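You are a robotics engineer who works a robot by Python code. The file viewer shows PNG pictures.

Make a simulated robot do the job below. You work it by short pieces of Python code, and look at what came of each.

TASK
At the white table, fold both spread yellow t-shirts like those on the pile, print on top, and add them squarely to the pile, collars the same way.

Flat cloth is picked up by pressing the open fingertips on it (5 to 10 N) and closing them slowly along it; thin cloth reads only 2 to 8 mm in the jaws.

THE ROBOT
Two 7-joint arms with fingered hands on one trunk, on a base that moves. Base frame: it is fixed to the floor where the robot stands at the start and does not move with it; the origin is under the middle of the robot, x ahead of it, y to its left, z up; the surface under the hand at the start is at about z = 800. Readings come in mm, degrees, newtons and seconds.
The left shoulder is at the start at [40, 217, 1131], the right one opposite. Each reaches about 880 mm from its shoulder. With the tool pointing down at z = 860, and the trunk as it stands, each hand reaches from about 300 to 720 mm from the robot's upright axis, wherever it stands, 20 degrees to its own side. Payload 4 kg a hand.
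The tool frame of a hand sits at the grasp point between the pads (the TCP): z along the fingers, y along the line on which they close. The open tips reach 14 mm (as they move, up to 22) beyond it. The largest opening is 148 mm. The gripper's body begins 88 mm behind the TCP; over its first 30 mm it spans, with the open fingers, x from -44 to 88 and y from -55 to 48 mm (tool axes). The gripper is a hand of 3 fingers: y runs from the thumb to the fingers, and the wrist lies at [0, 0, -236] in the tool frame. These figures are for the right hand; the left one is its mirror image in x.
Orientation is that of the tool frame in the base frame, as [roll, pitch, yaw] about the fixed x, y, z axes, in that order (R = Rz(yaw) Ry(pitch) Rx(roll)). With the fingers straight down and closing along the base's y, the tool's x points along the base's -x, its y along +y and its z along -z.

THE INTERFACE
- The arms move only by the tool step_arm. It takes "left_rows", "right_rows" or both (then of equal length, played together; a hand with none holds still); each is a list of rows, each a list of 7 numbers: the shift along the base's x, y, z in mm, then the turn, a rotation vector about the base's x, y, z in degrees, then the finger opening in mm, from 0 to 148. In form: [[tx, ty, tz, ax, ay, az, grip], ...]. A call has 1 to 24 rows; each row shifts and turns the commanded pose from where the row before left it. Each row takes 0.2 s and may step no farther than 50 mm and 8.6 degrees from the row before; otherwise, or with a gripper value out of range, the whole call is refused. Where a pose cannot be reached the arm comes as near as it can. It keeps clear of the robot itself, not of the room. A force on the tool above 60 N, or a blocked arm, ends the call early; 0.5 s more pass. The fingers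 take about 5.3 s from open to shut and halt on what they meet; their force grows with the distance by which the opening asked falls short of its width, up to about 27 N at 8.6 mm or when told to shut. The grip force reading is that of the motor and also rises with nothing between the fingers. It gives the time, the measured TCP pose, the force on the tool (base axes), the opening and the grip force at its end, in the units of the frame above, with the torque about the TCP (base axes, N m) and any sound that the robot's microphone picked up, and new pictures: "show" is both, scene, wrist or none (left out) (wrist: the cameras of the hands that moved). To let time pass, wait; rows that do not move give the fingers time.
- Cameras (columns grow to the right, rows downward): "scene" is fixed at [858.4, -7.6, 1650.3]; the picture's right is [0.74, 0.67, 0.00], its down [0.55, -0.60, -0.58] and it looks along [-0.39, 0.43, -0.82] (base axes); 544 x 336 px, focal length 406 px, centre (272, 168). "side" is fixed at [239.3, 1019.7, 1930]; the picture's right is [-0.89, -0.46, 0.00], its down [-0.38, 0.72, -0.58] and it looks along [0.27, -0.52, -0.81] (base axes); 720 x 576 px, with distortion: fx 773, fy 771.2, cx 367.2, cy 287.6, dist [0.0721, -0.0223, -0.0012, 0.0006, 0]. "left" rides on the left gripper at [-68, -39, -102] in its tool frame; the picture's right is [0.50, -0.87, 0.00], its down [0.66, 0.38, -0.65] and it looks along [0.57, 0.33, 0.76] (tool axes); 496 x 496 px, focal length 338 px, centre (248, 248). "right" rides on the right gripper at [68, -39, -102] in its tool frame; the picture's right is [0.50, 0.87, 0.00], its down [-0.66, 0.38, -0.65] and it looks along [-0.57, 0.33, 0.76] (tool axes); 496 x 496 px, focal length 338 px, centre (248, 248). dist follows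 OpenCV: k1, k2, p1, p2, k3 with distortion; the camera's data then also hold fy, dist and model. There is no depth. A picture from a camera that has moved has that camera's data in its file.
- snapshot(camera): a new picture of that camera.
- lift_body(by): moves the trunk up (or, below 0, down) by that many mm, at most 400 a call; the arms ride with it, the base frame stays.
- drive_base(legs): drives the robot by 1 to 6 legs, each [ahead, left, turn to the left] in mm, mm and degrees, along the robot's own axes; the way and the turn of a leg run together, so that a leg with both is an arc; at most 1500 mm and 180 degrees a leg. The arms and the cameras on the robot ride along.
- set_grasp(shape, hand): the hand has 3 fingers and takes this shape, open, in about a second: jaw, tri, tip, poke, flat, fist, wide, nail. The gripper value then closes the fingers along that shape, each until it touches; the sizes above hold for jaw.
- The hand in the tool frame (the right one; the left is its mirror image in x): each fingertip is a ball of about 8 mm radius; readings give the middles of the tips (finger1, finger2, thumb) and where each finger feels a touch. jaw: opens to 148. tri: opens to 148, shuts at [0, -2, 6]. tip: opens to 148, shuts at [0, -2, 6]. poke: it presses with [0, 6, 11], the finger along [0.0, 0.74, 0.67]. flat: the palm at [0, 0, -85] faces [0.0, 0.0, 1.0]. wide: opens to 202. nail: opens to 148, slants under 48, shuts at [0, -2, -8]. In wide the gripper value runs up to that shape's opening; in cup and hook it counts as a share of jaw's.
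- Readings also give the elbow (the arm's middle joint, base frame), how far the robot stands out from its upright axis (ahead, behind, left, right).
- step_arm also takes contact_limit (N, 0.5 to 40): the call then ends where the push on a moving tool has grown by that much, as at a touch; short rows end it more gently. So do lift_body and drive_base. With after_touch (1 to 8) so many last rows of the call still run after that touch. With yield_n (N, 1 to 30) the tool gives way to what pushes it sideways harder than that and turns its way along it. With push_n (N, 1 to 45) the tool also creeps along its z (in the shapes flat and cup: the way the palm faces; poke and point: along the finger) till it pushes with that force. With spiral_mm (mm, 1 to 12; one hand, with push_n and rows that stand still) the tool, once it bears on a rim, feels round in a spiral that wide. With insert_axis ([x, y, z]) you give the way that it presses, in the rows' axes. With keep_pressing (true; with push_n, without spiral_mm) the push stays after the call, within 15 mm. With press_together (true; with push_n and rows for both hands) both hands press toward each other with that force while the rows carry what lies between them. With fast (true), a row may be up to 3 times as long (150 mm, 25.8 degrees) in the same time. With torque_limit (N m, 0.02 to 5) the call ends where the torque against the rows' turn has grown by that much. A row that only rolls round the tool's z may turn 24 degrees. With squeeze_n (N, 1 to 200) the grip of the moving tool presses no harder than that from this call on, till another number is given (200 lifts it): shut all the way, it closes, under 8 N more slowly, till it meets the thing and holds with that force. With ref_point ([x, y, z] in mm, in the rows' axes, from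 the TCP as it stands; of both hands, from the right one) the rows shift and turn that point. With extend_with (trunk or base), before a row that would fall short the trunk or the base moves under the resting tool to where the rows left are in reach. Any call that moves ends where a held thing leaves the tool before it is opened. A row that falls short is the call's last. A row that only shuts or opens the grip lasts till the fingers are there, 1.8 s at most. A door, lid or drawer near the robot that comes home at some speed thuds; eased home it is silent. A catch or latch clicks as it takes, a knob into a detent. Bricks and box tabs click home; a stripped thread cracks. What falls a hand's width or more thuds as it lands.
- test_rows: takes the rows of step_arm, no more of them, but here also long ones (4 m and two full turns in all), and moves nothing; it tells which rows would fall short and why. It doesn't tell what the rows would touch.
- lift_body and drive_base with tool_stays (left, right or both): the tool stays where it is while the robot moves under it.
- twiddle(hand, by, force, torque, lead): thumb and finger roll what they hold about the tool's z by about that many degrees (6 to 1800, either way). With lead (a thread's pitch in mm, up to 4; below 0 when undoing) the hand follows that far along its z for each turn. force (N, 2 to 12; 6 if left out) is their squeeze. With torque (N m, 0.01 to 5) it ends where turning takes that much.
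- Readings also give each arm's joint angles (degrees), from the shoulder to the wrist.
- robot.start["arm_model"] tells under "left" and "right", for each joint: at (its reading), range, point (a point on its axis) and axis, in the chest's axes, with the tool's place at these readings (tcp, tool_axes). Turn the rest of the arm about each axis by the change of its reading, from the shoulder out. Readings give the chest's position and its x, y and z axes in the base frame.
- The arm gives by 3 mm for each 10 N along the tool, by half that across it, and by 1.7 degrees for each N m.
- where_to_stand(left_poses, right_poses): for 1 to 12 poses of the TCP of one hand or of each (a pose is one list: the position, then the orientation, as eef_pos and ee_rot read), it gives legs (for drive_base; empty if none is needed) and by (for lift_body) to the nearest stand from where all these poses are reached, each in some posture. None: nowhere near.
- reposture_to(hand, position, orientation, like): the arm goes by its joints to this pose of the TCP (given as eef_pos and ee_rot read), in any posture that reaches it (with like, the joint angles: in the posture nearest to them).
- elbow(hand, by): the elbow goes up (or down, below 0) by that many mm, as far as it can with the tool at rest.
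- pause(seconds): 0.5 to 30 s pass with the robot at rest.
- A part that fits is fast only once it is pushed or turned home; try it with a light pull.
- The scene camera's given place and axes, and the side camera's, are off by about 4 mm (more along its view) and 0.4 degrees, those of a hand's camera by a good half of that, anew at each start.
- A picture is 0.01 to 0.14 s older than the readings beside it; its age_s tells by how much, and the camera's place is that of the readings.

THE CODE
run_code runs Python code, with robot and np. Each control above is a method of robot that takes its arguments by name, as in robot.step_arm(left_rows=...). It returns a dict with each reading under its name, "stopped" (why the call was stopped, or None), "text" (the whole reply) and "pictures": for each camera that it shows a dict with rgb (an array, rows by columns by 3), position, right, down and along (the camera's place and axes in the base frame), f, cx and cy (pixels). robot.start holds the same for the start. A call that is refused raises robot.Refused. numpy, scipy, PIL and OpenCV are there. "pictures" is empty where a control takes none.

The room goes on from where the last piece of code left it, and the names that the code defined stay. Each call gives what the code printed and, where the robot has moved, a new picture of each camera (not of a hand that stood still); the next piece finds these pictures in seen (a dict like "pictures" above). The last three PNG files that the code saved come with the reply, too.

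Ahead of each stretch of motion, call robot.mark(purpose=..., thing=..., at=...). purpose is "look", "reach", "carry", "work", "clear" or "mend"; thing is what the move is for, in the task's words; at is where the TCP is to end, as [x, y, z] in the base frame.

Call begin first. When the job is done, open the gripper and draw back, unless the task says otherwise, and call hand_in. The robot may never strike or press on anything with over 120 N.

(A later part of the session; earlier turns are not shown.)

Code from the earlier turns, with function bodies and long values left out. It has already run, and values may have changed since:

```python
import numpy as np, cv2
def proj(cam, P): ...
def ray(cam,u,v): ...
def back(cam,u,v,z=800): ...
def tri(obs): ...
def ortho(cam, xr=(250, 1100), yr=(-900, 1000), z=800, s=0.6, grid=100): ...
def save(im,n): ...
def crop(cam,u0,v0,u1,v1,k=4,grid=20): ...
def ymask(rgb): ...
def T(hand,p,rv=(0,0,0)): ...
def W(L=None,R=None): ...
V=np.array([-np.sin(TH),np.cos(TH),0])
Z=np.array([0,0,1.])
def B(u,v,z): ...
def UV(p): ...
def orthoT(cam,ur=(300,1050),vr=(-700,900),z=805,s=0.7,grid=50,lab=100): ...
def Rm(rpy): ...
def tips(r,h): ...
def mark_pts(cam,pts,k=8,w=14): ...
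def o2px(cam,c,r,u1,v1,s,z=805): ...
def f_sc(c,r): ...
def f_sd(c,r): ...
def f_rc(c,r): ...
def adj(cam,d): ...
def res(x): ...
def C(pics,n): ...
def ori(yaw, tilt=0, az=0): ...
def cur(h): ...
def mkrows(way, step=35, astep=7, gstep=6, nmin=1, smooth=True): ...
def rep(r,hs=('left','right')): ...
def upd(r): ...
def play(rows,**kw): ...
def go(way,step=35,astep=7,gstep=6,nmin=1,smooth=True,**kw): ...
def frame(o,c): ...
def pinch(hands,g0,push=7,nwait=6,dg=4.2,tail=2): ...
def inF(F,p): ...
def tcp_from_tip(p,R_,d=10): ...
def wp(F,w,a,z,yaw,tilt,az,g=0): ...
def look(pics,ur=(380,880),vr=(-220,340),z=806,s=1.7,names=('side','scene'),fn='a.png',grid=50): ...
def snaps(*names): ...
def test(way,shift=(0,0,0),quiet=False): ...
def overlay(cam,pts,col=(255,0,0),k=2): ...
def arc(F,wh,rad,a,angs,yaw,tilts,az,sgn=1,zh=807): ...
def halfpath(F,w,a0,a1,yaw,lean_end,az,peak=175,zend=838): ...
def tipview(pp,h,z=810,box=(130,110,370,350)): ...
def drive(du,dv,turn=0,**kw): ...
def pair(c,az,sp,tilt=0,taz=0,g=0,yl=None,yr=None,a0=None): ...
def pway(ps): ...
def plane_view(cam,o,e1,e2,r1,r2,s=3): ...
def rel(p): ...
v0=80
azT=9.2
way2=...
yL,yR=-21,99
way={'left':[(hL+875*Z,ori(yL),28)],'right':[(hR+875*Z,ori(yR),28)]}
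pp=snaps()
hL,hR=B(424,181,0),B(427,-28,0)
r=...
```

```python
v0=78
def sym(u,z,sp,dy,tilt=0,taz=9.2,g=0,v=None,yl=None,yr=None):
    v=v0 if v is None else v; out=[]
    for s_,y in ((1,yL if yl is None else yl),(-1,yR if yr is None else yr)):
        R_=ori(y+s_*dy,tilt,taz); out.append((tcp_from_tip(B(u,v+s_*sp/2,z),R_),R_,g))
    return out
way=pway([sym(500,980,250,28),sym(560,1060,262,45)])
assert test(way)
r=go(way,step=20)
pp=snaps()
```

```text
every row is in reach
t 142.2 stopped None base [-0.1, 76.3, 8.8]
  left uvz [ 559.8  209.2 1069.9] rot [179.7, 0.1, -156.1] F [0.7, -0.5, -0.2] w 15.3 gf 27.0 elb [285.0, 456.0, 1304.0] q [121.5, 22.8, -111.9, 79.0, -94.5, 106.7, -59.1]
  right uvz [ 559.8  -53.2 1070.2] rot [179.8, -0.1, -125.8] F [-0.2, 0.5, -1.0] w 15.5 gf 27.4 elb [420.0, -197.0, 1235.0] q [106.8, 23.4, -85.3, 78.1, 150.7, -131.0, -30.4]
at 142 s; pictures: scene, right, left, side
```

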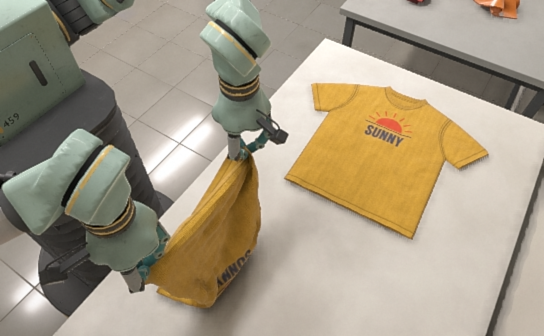

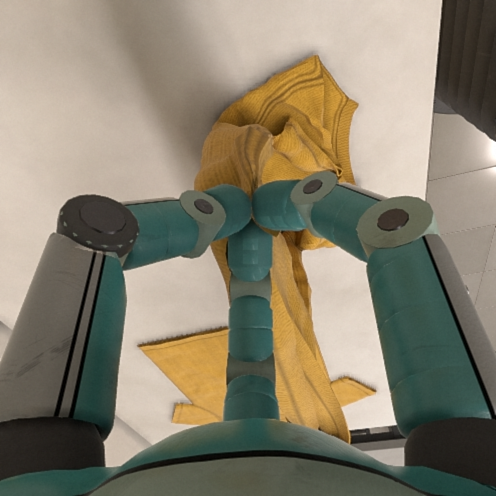

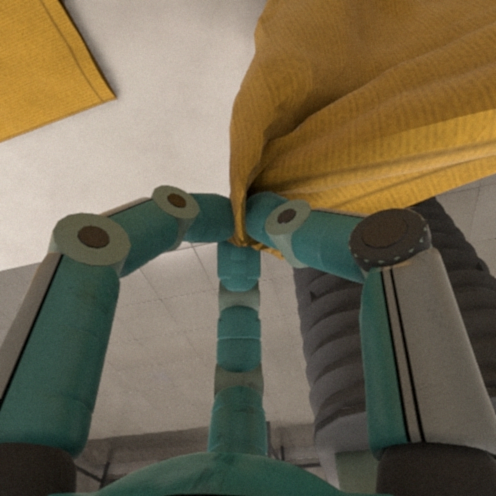

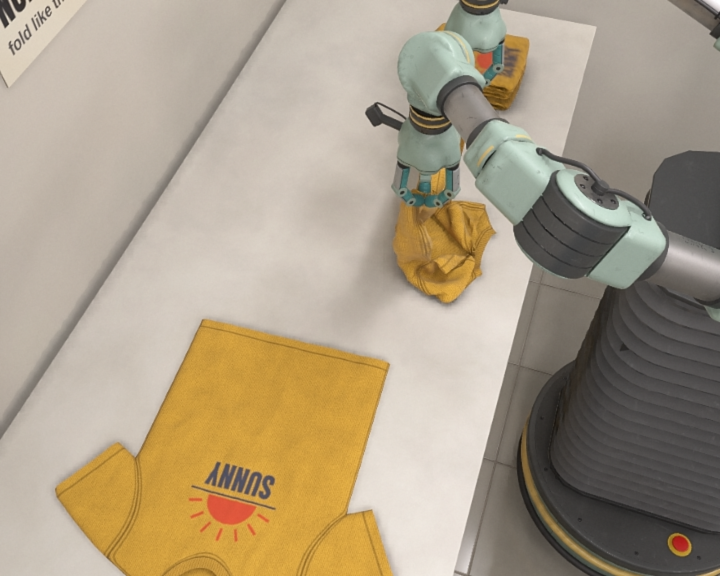

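```python
for tl in (0,20,35):
    way=pway([sym(520,1160,268,60,tl*.6,189.2),sym(470,1265,272,75,tl,189.2),sym(340,1265,272,85,tl*.7,189.2),sym(340,1140,272,90,tl*.3,189.2),sym(345,1020,272,100,0)])
    print(tl); test(way)
```

```text
0
right hand would fall short: row 1, 2, 3, 4 (row 1: joint 5 at its end (1 is at the shoulder); short by 16.0 mm and 2.0 degrees; another posture of the arm reaches the last pose; with extend_with the robot looks for a place from which the rows are in reach)
20
right hand would fall short: row 3, 4 (row 3: joint 5 at its end (1 is at the shoulder); short by 96.0 mm and 9.0 degrees; another posture of the arm reaches the last pose; with extend_with the robot looks for a place from which the rows are in reach)
35
right hand would fall short: row 3 (row 3: joint 5 at its end (1 is at the shoulder); short by 11.0 mm and 1.0 degrees; another posture of the arm reaches the last pose; with extend_with the robot looks for a place from which the rows are in reach)
at 143 s; pictures: scene, side
```

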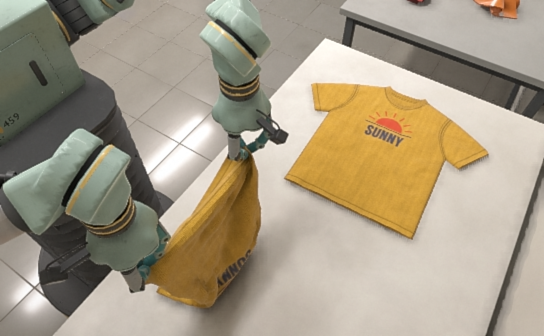

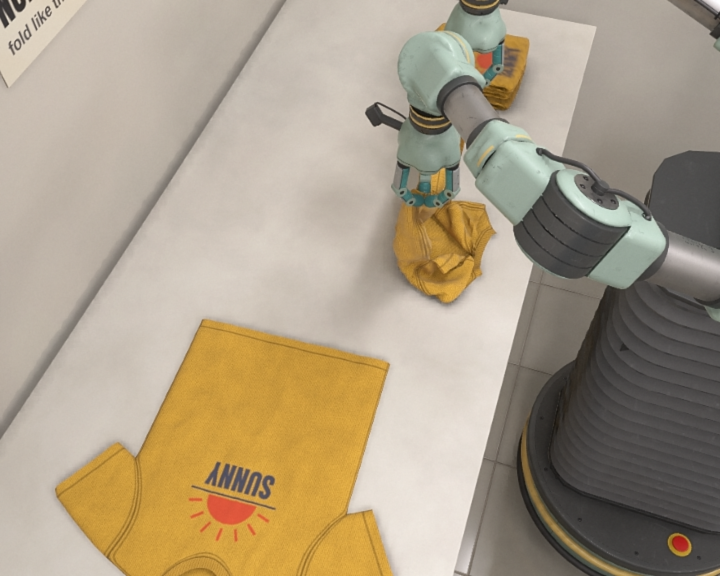

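```python
ok=test(pway([sym(450,1072,272,70,12,189.2),sym(345,1065,272,90,14,189.2),sym(345,1020,272,100,6,189.2)]))
assert ok
r=upd(robot.lift_body(by=195)); rep(r); print(r['trunk travel left (down, up)'])
dz=(r['left_eef_pos'][2]+r['right_eef_pos'][2])/2-1070
way=pway([sym(450,1072+dz,272,70,12,189.2),sym(345,1065+dz,272,90,14,189.2)])
assert test(way)
r=go(way,step=16,astep=4)
pp=snaps()
```

```text
every row is in reach
t 146.1 stopped None base [-0.1, 76.3, 8.8]
  left uvz [ 560.8  208.9 1264. ] rot [179.6, 0.1, -156.1] F [0.4, -0.6, -1.0] w 15.3 gf 27.1 elb [285.0, 456.0, 1500.0] q [121.6, 22.8, -112.2, 79.3, -94.2, 106.2, -58.7]
  right uvz [ 560.9  -52.9 1264.3] rot [179.8, 0.0, -125.8] F [-0.6, 0.6, -0.5] w 15.5 gf 26.9 elb [421.0, -198.0, 1429.0] q [106.6, 23.5, -85.1, 78.4, 150.5, -131.0, -30.2]
[-498.0, 8.0]
every row is in reach
t 149.6 stopped None base [-0.1, 76.3, 8.8]
  left uvz [ 342.1  214.3 1269.7] rot [-167.6, 6.8, -110.0] F [0.9, -2.4, -1.0] w 15.1 gf 27.3 elb [201.0, 532.0, 1525.0] q [131.0, 38.6, -94.5, 138.6, -97.4, 99.3, 37.3]
  right uvz [ 341.8  -58.  1269.5] rot [179.8, 14.1, -171.2] F [0.1, 2.6, -1.8] w 15.3 gf 27.0 elb [344.0, -285.0, 1524.0] q [129.3, 36.3, -92.5, 138.0, 143.8, -100.5, 41.3]
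at 150 s; pictures: scene, right, left, side
```

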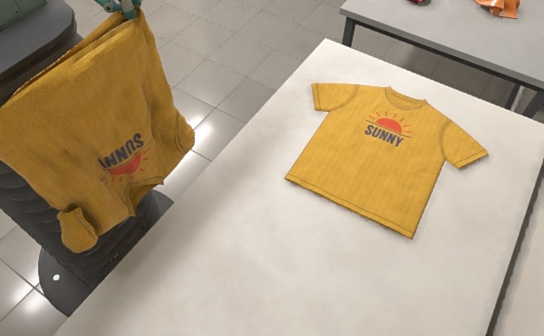

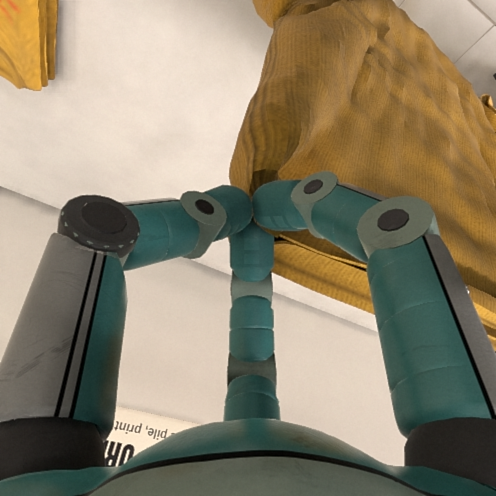

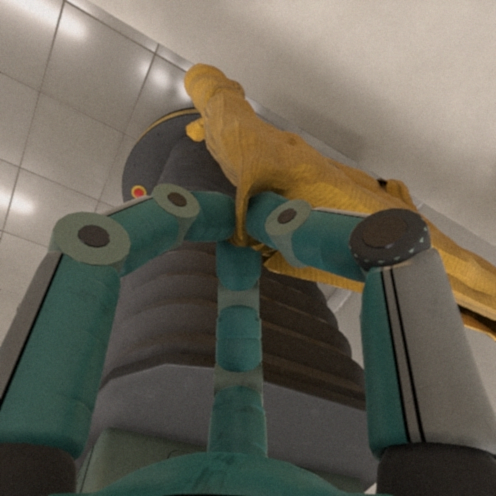

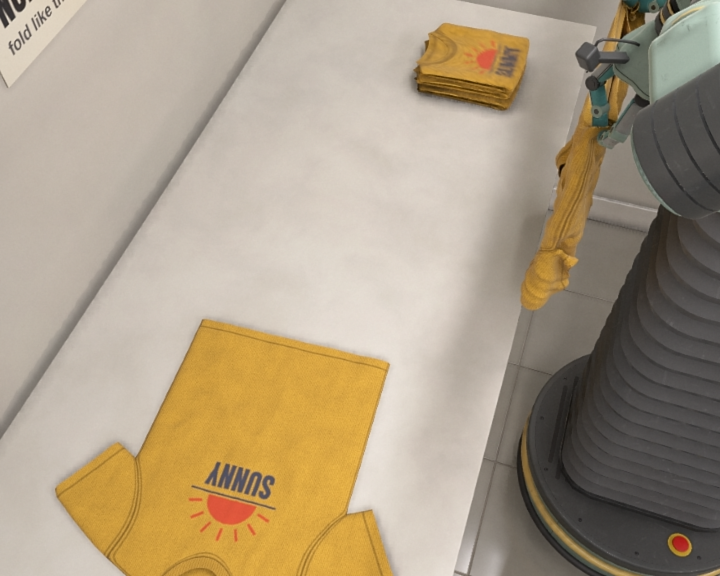

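```python
PILE1=pp['side']
save(np.hstack([crop(pp['scene'],0,60,220,280,4,20),crop(pp['side'],500,100,610,320,4,20)]),'a.png')
save(orthoT(C(pp,'side'),(460,760),(-530,-250),855,3,10,50),'b.png')
s_,c_,l_,r_=C(pp,'side'),C(pp,'scene'),pp['left'],C(pp,'right')
for o in [[(c_,194,140),(s_,527,308)],[(c_,194,140),(l_,196,66)],[(c_,62,212),(s_,558,160)],[(c_,62,212),(l_,385,180)],[(c_,163,183),(s_,540,260)]]:
    p,e=tri(o); print([x[1:] for x in o],UV(p).round(0),np.round(e,1))
save(plane_view(c_,B(345,v0,0),V,Z,(-280,280),(760,1290),1.6),'c.png')
```

```text
[(194, 140), (527, 308)] [374. 255. 925.] [1. 1.]
[(194, 140), (196, 66)] [378. 255. 928.] [1.7 1.7]
[(62, 212), (558, 160)] [363. -34. 995.] [31.8 31.8]
[(62, 212), (385, 180)] [359. -30. 997.] [31. 31.]
[(163, 183), (540, 260)] [374. 137. 898.] [3.8 3.8]
at 150 s; pictures: a.png, b.png, c.png
```

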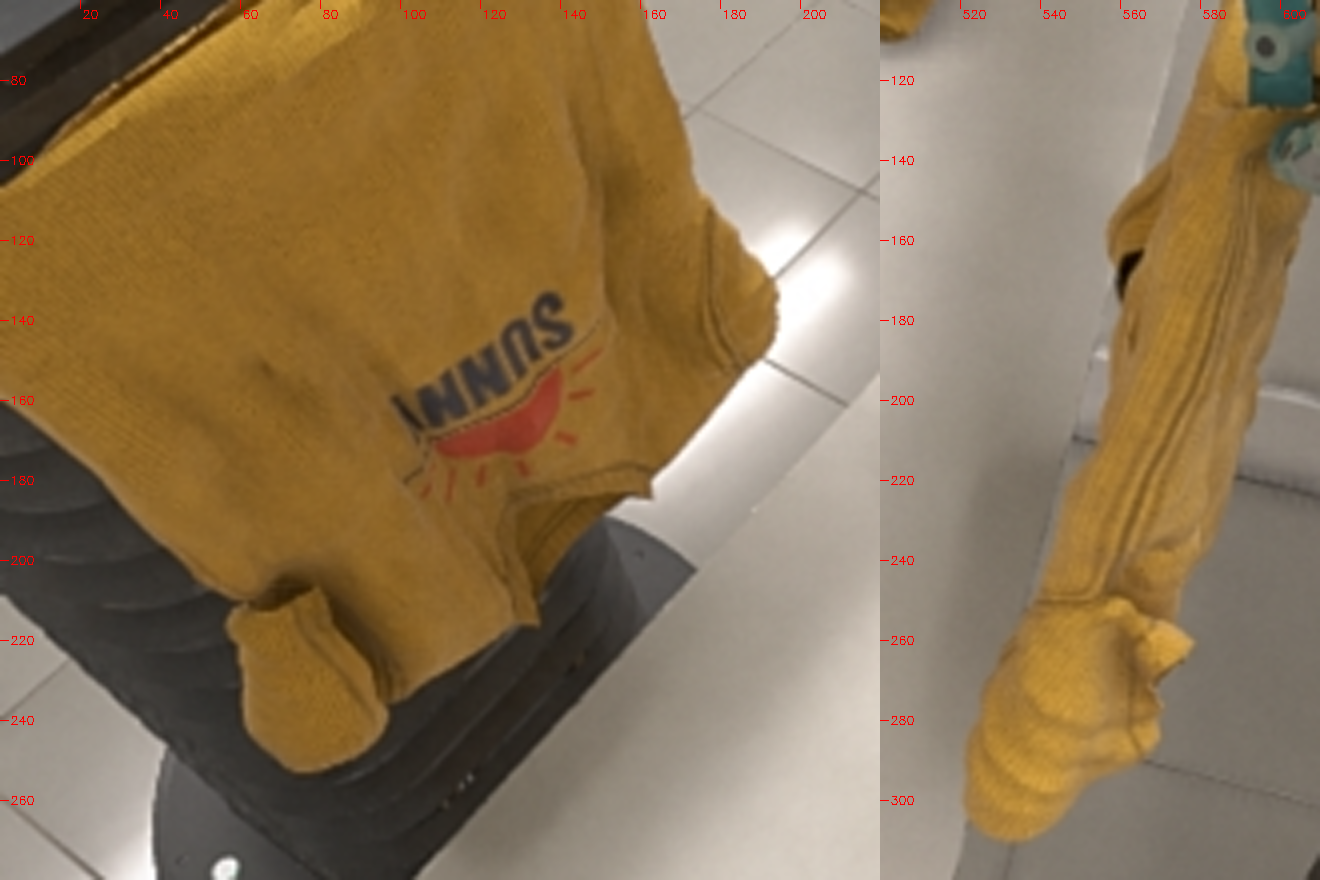

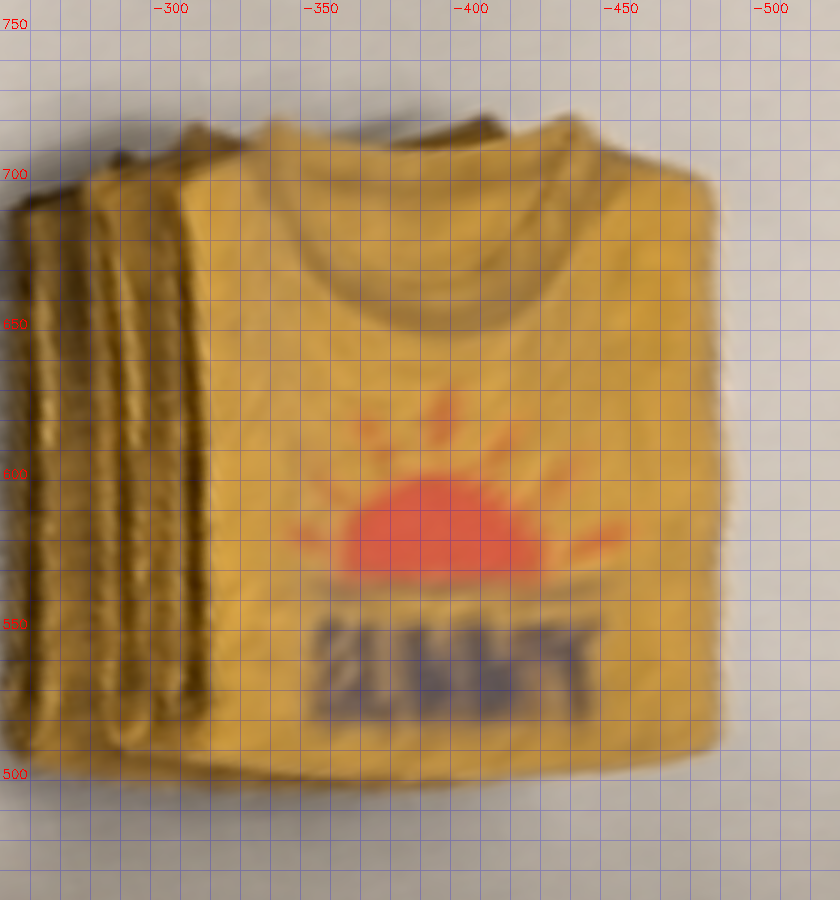

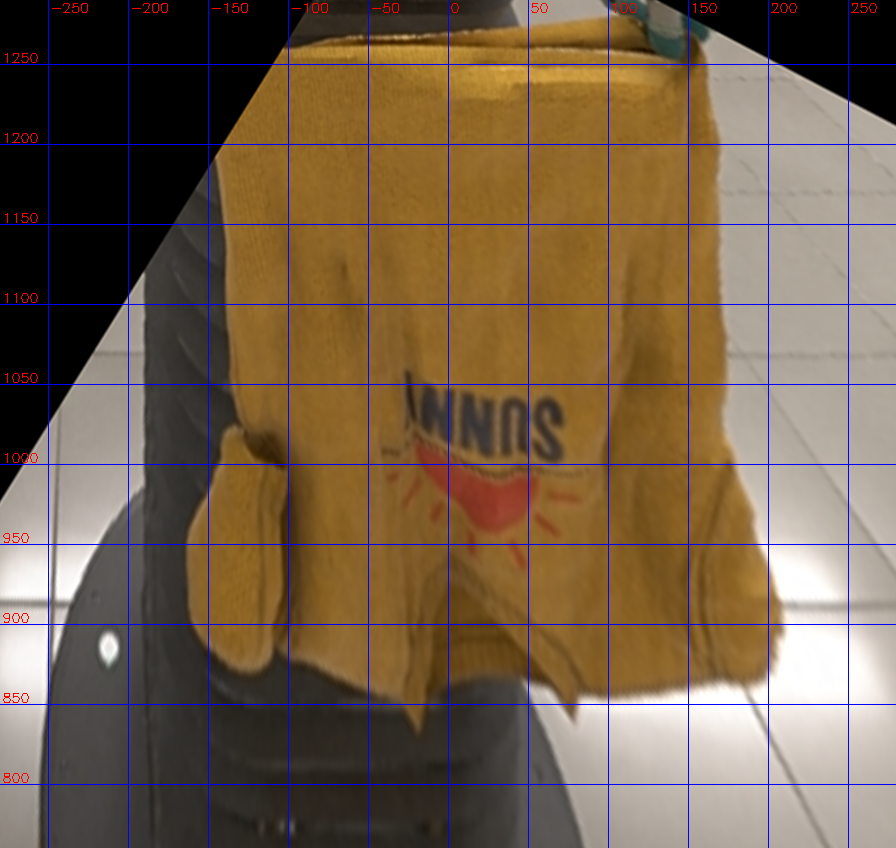

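```python
way=pway([sym(335,1065+dz,266,92,12,189.2,v=10)])
w2=pway([sym(340,1075,266,95,10,189.2,v=0),sym(385,1065,266,100,6,189.2,v=10),sym(415,1062,266,105,3,189.2,v=60),sym(430,1058,266,110,0,v=110)])
assert test(way)
r=go(way,step=12)
r=upd(robot.lift_body(by=-150)); rep(r)
dz2=(r['left_eef_pos'][2]+r['right_eef_pos'][2])/2-10; print(dz2)
w2=pway([sym(380,dz2,266,96,9,189.2,v=12),sym(410,dz2-4,266,102,5,189.2,v=55),sym(425,dz2-8,266,108,2,189.2,v=115)])
assert test(w2)
r=go(w2,step=14)
pp=snaps()
save(np.hstack([crop(pp['scene'],0,100,250,336,3.5,20),crop(pp['side'],420,100,620,336,3.5,20)]),'a.png')
```

```text
every row is in reach
t 154.3 stopped None base [-0.1, 76.3, 8.8]
  left uvz [ 332.5  140.9 1269.4] rot [-169.5, 6.0, -108.4] F [0.9, -0.7, -0.8] w 15.1 gf 26.9 elb [252.0, 461.0, 1541.0] q [128.5, 24.8, -90.9, 133.1, -95.5, 98.2, 48.2]
  right uvz [ 332.7 -124.1 1268.6] rot [179.5, 11.8, -172.8] F [-0.5, 2.6, -1.2] w 15.3 gf 27.3 elb [312.0, -355.0, 1497.0] q [131.0, 49.0, -94.3, 140.2, 148.8, -105.2, 34.9]
t 156.8 stopped None base [-0.1, 76.3, 8.8]
  left uvz [ 332.4  141.9 1119.9] rot [-169.5, 5.9, -108.4] F [0.6, -1.2, -0.7] w 15.1 gf 27.0 elb [250.0, 461.0, 1392.0] q [128.9, 24.9, -91.4, 133.0, -95.0, 97.6, 48.0]
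  right uvz [ 332.4 -123.1 1119.9] rot [179.6, 11.8, -172.8] F [-0.6, 1.3, -0.8] w 15.3 gf 26.8 elb [313.0, -355.0, 1346.0] q [130.6, 49.0, -93.7, 140.0, 149.3, -105.9, 35.3]
1109.9
every row is in reach
t 159.9 stopped None base [-0.1, 76.3, 8.8]
  left uvz [ 424.7  249.  1111.1] rot [-177.9, 0.0, -93.3] F [0.9, -2.9, -0.3] w 15.1 gf 27.0 elb [211.0, 546.0, 1345.0] q [126.1, 40.7, -104.3, 115.8, -96.5, 104.9, 25.7]
  right uvz [ 425.1  -16.7 1110.6] rot [179.7, 2.0, 170.8] F [-0.6, 2.5, -0.5] w 15.3 gf 26.4 elb [379.0, -227.0, 1358.0] q [123.3, 27.2, -100.3, 111.3, 149.2, -102.5, 40.6]
at 160 s; pictures: scene, right, left, side, a.png
```

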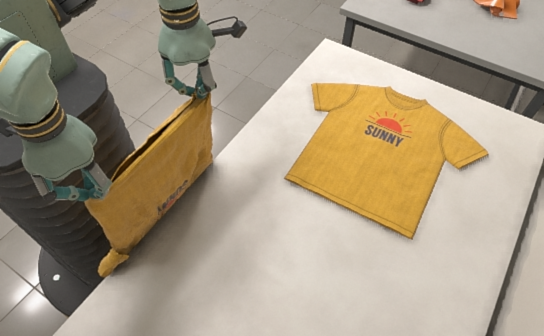

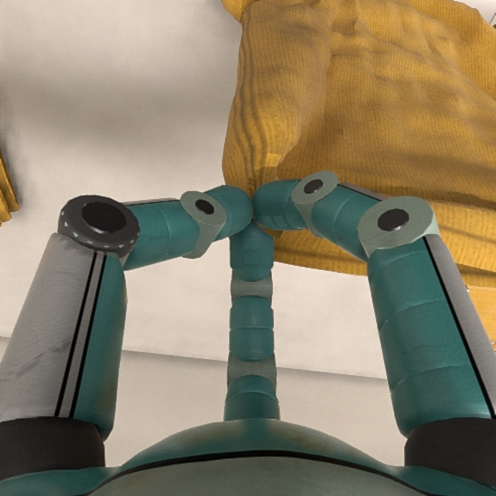

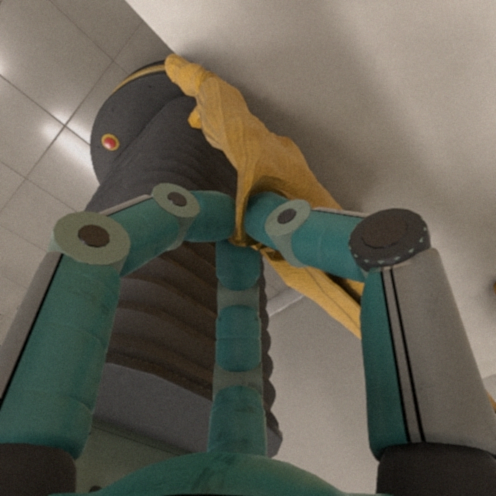

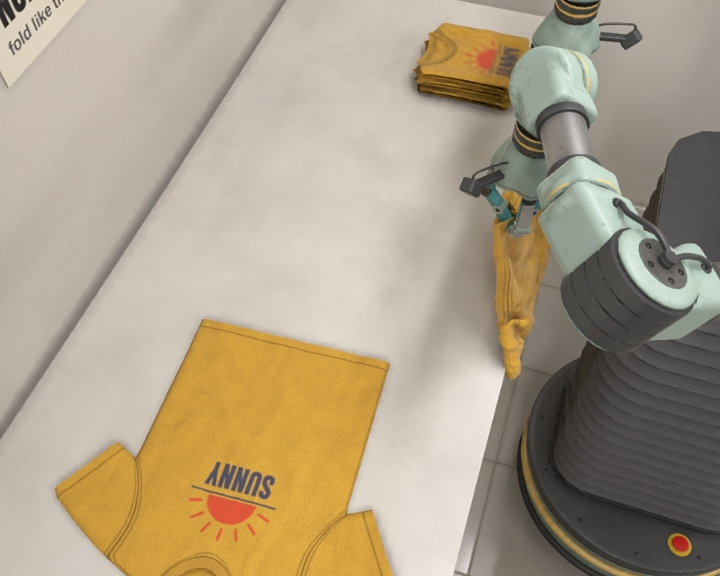

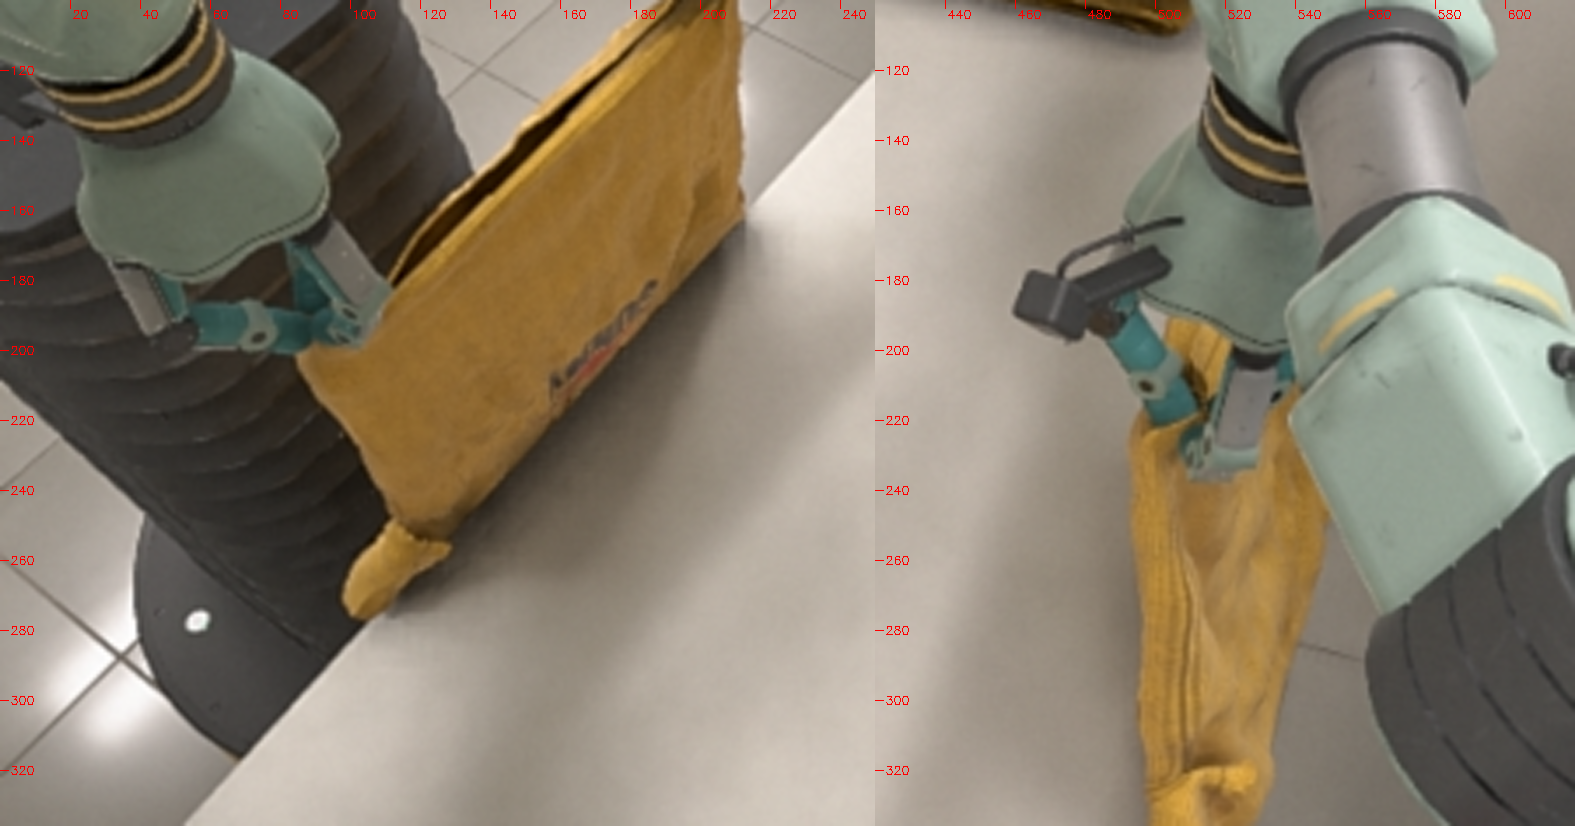

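```python
v0=105
w=pway([sym(510,1075,263,116,0,v=116),sym(600,1015,262,128,0,v=112)])
assert test(w)
r=go(w,step=16)
r=upd(robot.lift_body(by=-45)); rep(r)
w=pway([sym(635,905,262,140,0,v=108)])
assert test(w)
r=go(w,step=16)
pp=snaps(); look(pp,(300,820),(-200,400),z=806,s=1.4,fn='c.png')
```

```text
every row is in reach
t 163.9 stopped None base [-0.1, 76.3, 8.8]
  left uvz [ 599.3  243.6 1025.1] rot [179.8, 0.3, -73.1] F [0.7, -3.1, -0.6] w 15.1 gf 26.9 elb [306.0, 473.0, 1284.0] q [110.1, 25.2, -110.9, 74.6, -100.7, 101.0, 21.5]
  right uvz [ 599.   -18.8 1024.7] rot [180.0, -0.1, 151.3] F [-1.0, 3.2, -0.1] w 15.3 gf 27.1 elb [427.0, -153.0, 1274.0] q [107.0, 16.2, -105.4, 70.5, 141.2, -103.5, 31.6]
t 165.1 stopped None base [-0.1, 76.3, 8.8]
  left uvz [599.4 243.1 981.1] rot [179.8, 0.3, -73.1] F [1.1, -3.3, -0.4] w 15.1 gf 26.8 elb [306.0, 472.0, 1244.0] q [110.8, 24.8, -112.3, 74.5, -99.3, 100.0, 21.6]
  right uvz [599.7 -18.6 980.8] rot [179.9, -0.1, 151.0] F [-0.8, 3.4, -0.3] w 15.3 gf 26.8 elb [428.0, -152.0, 1228.0] q [106.6, 16.3, -104.6, 70.3, 140.9, -104.2, 32.3]
every row is in reach
t 166.8 stopped None base [-0.1, 76.3, 8.8]
  left uvz [635.1 238.5 914.5] rot [-179.9, -0.1, -60.8] F [0.9, -2.9, -0.4] w 15.1 gf 27.0 elb [330.0, 451.0, 1196.0] q [102.2, 20.8, -111.9, 64.3, -100.7, 94.7, 31.2]
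  right uvz [635.1 -22.7 914.4] rot [180.0, 0.2, 139.0] F [-0.6, 2.4, -0.6] w 15.1 gf 26.8 elb [437.0, -128.0, 1183.0] q [99.3, 12.6, -106.4, 59.7, 135.0, -98.8, 35.2]
at 167 s; pictures: scene, right, left, side, c.png
```

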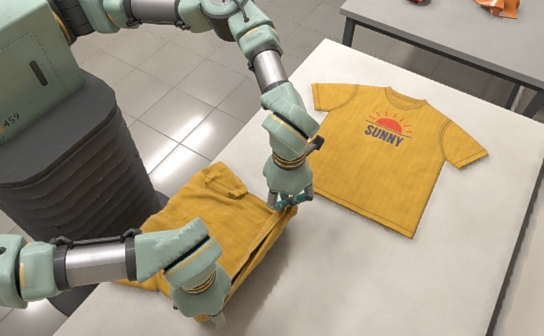

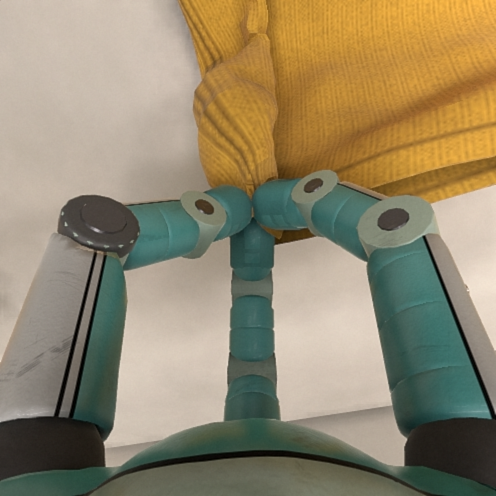

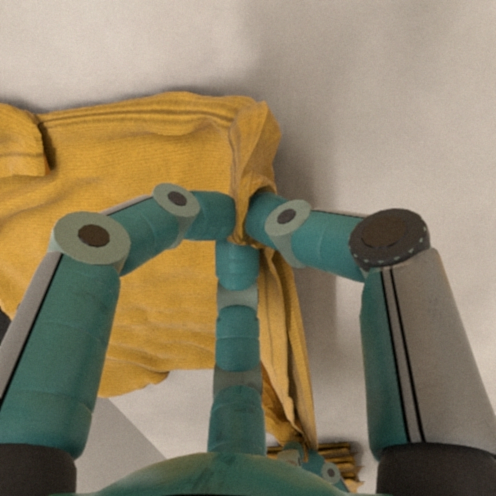

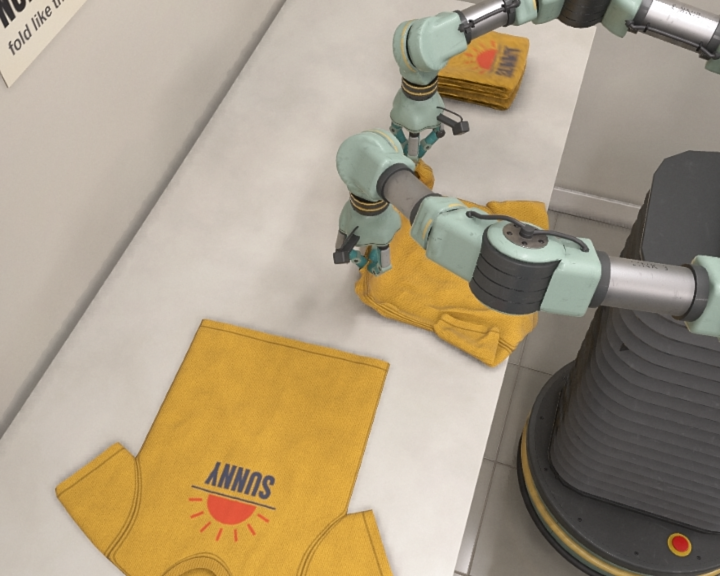

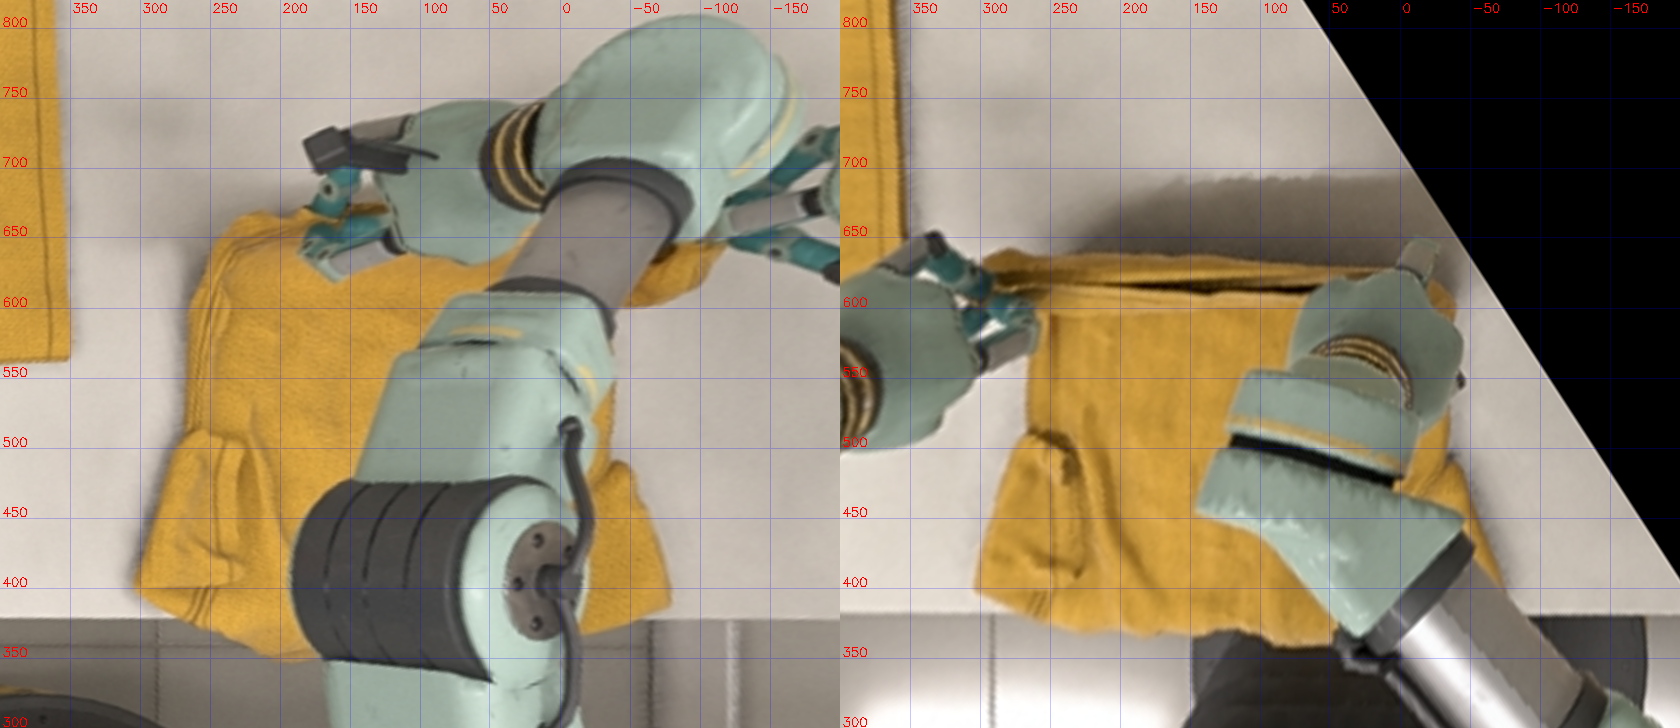

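```python
w=pway([sym(630,878,259,146,0,v=100)])
assert test(w)
r=go(w,step=14)
r=drive(95,20,0.4)
pp=snaps(); look(pp,(300,820),(-200,400),z=806,s=1.4,fn='c.png')
```

```text
every row is in reach
t 168.0 stopped None base [-0.1, 76.3, 8.8]
  left uvz [630.6 229.5 887.9] rot [179.8, -0.2, -54.9] F [1.2, -2.4, 0.3] w 15.1 gf 26.9 elb [334.0, 450.0, 1180.0] q [99.4, 20.5, -111.3, 65.6, -101.7, 92.2, 40.1]
  right uvz [630.4 -29.6 888. ] rot [-179.8, -0.1, 133.1] F [-1.1, 2.6, 0.3] w 15.1 gf 26.8 elb [439.0, -137.0, 1171.0] q [97.5, 14.0, -107.7, 61.9, 132.8, -95.3, 40.3]
t 170.2 stopped None base [87.8, 105.4, 9.4]
  left uvz [722.  254.6 887.8] rot [179.9, -0.1, -54.4] F [1.0, -2.6, 0.0] w 15.1 gf 27.7 elb [419.0, 486.0, 1179.0] q [99.4, 20.4, -111.4, 65.4, -101.7, 92.3, 40.1]
  right uvz [723.5  -4.9 887.7] rot [-179.8, -0.1, 133.4] F [-0.8, 2.4, -0.9] w 15.1 gf 27.2 elb [528.0, -98.0, 1171.0] q [97.5, 14.0, -107.7, 61.8, 132.8, -95.2, 40.3]
base uv [104.  90.   0.]
at 170 s; pictures: scene, right, left, side, c.png
```

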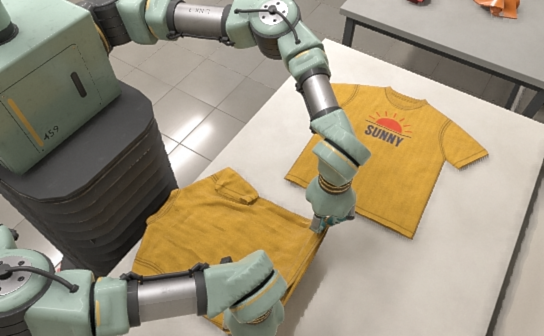

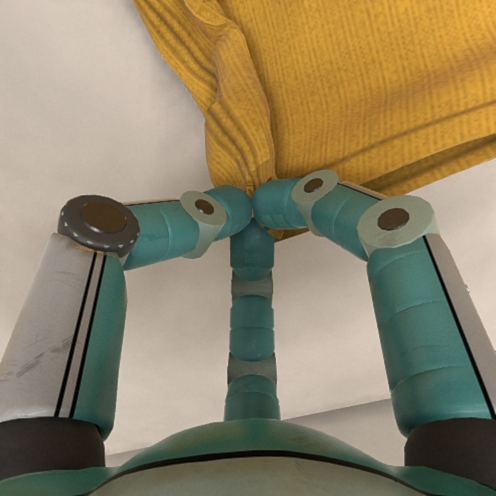

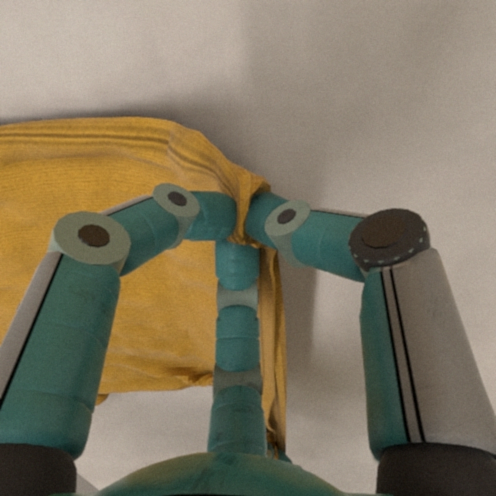

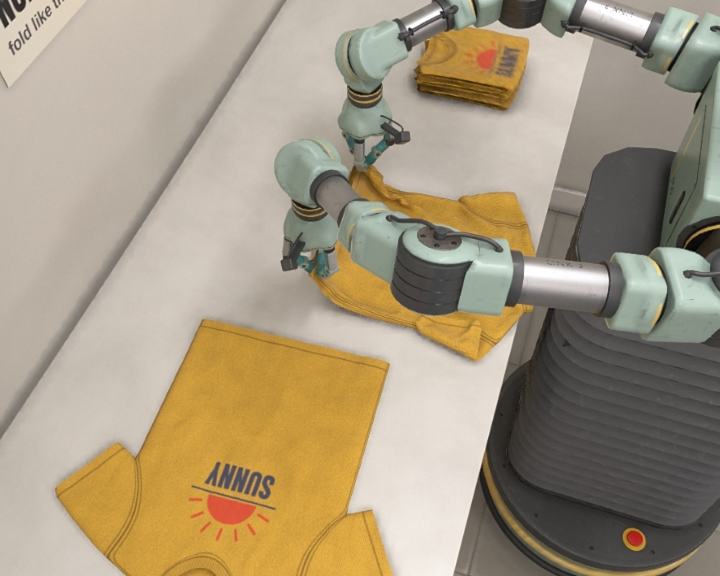

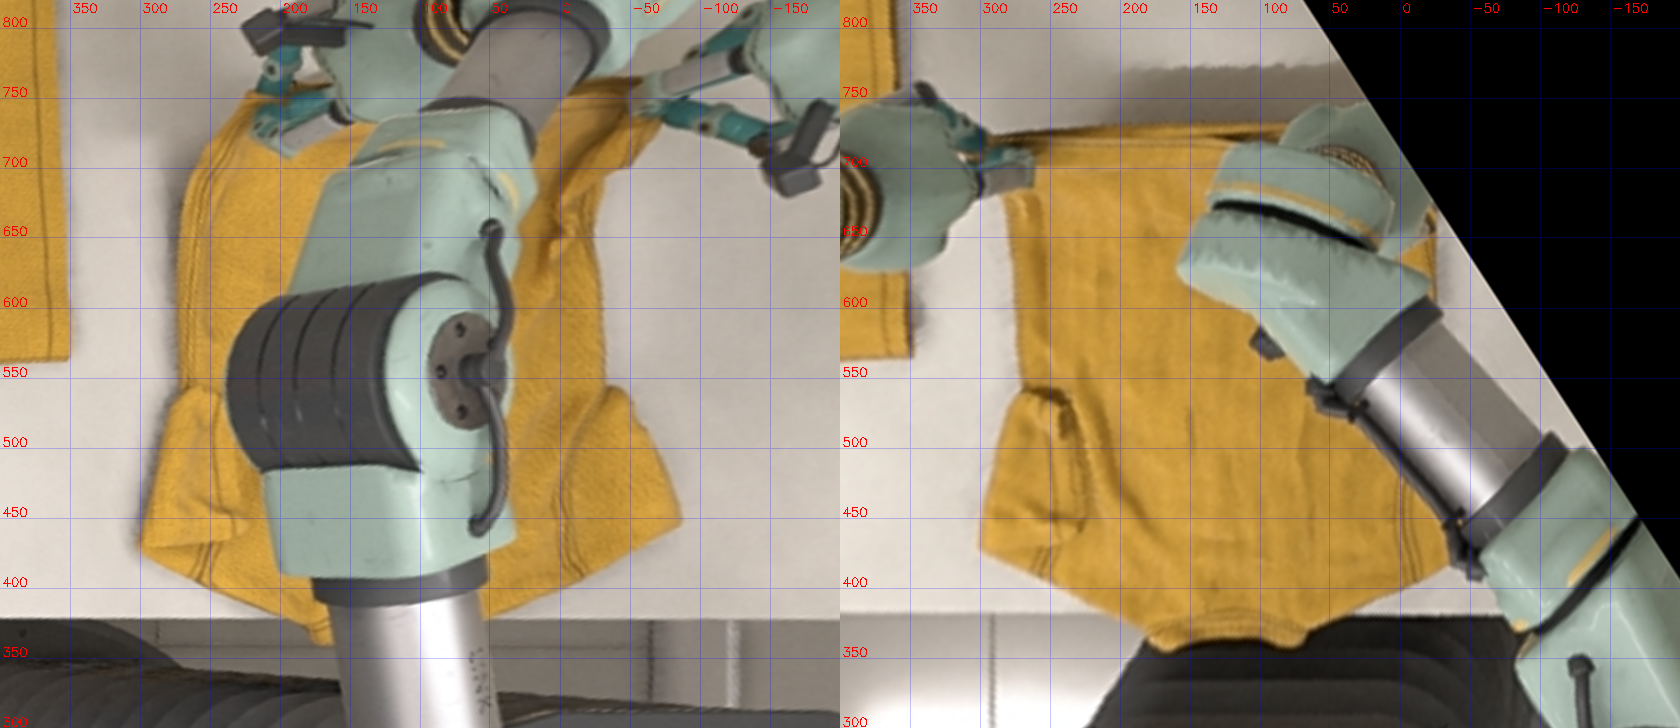

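```python
v0=122
w=pway([sym(730,845,255,150,0),sym(734,815,250,154,0)])
w2=pway([sym(735,816,250,154,0,g=20),sym(738,835,254,154,0,g=28),sym(700,885,275,140,0,g=28)])
assert test({h:w[h]+w2[h] for h in w})
r=go(w,step=12)
robot.mark(purpose='clear',thing='yellow t-shirt: let go of the hem corners',at=w2['right'][-1][0].tolist())
r=go(w2,step=16,gstep=5)
pp=snaps(); look(pp,(300,820),(-200,400),z=808,s=1.4,fn='c.png')
```

```text
every row is in reach
t 172.1 stopped None base [87.7, 105.3, 9.4]
  left uvz [733.9 246.7 825.3] rot [-180.0, -0.1, -47.0] F [0.5, -1.3, 0.8] w 15.1 gf 27.3 elb [431.0, 468.0, 1136.0] q [92.3, 17.1, -111.0, 58.6, -103.0, 87.5, 47.2]
  right uvz [733.6  -2.4 825.5] rot [-179.9, -0.2, 125.3] F [-0.3, 1.7, 0.7] w 15.1 gf 26.6 elb [530.0, -82.0, 1129.0] q [90.9, 11.4, -108.6, 55.4, 128.0, -89.8, 43.2]
t 174.8 stopped None base [87.7, 105.3, 9.4]
  left uvz [699.8 260.  894.5] rot [-179.8, -0.1, -60.9] F [0.5, 0.5, -0.4] w 27.7 gf 0.1 elb [407.0, 507.0, 1190.0] q [101.2, 24.1, -111.5, 74.1, -102.7, 91.4, 38.9]
  right uvz [699.9 -16.3 894.4] rot [179.7, 0.2, 138.4] F [-0.2, -0.1, -0.6] w 27.5 gf 0.1 elb [526.0, -130.0, 1181.0] q [99.2, 18.9, -107.6, 72.5, 130.4, -93.8, 40.4]
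at 175 s; pictures: scene, right, left, side, c.png
```

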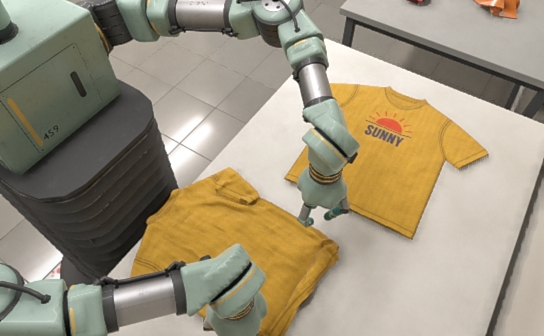

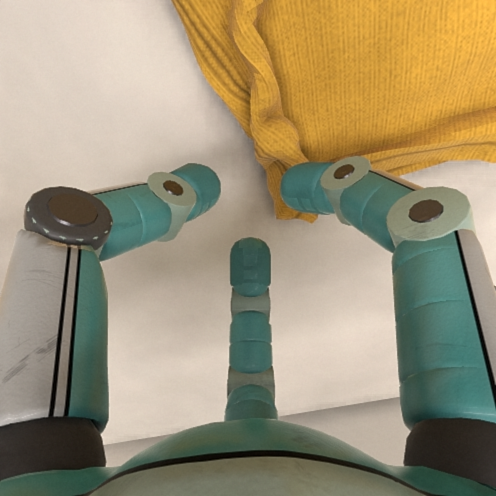

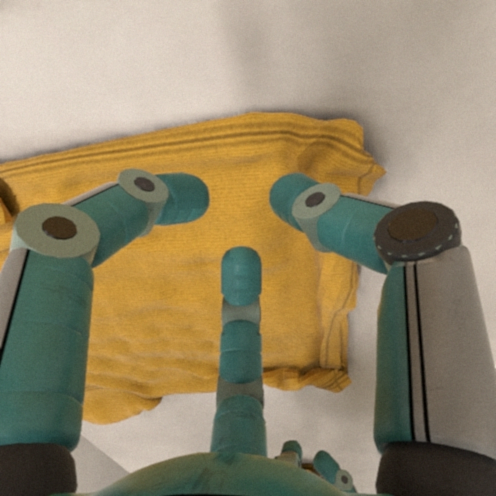

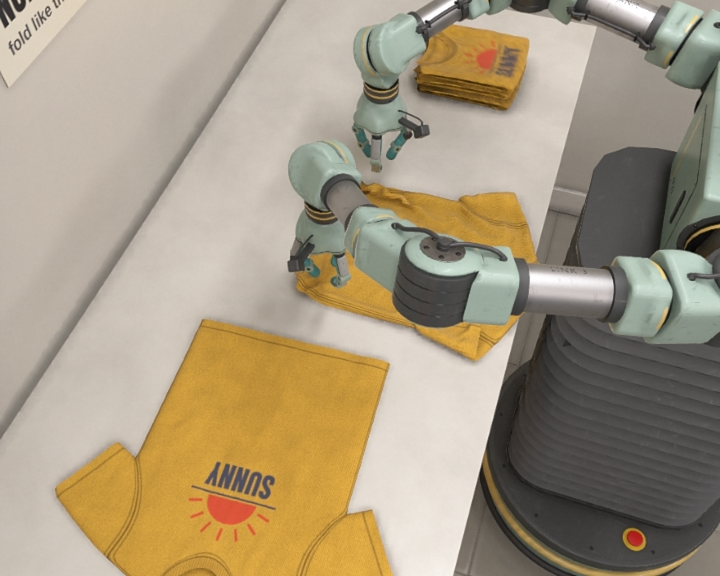

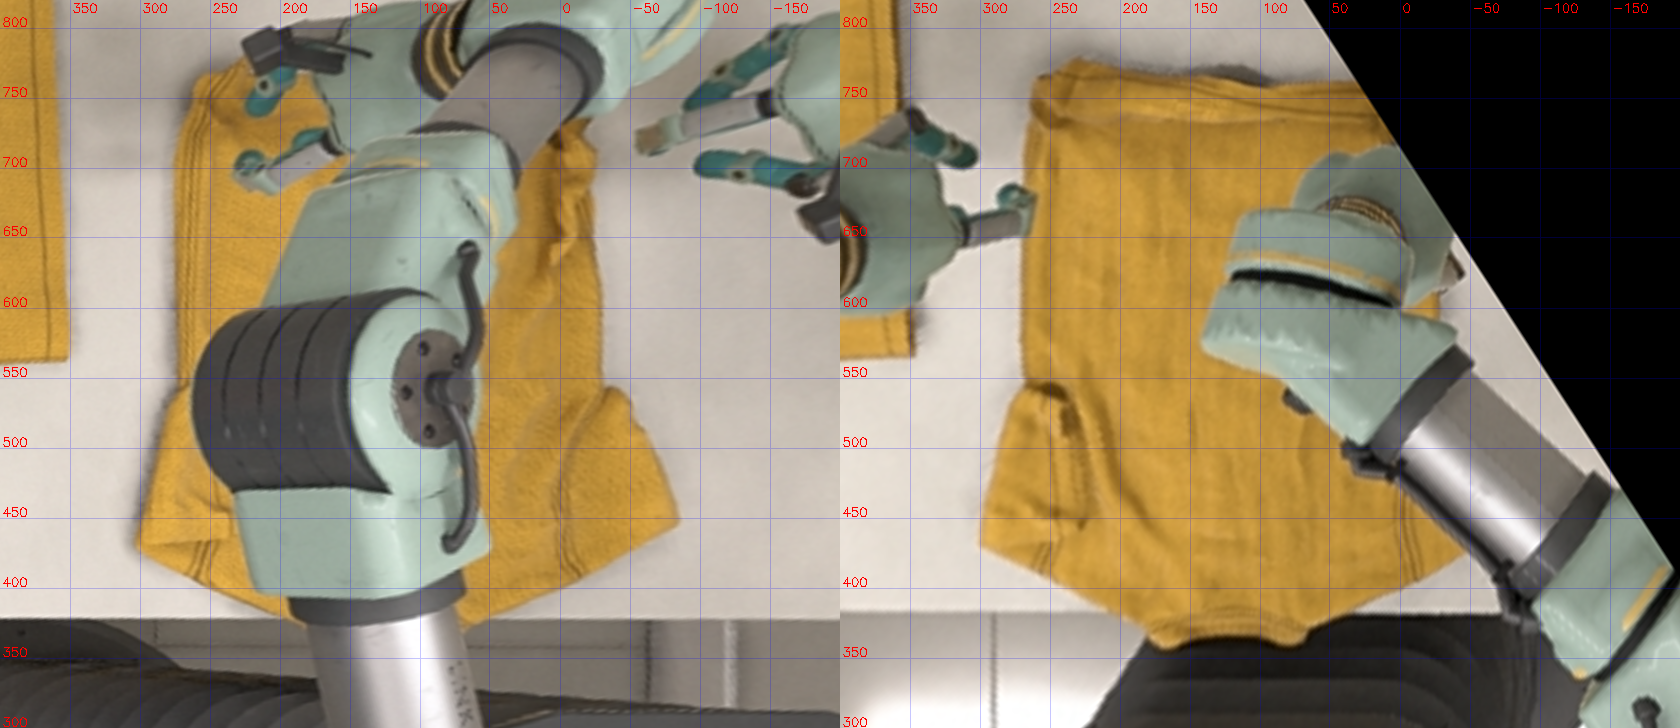

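```python
HEM=pp
save(np.hstack([orthoT(C(pp,'left'),(600,820),(120,320),810,3.6,10,50),orthoT(C(pp,'right'),(600,820),(-70,130),810,3.6,10,50)]),'a.png')
save(np.hstack([crop(pp['left'],230,90,410,270,4,20),crop(pp['right'],200,70,380,250,4,20)]),'b.png')
save(crop(pp['scene'],200,150,360,310,6,10),'c.png')
```

```text
at 175 s; pictures: a.png, b.png, c.png
```

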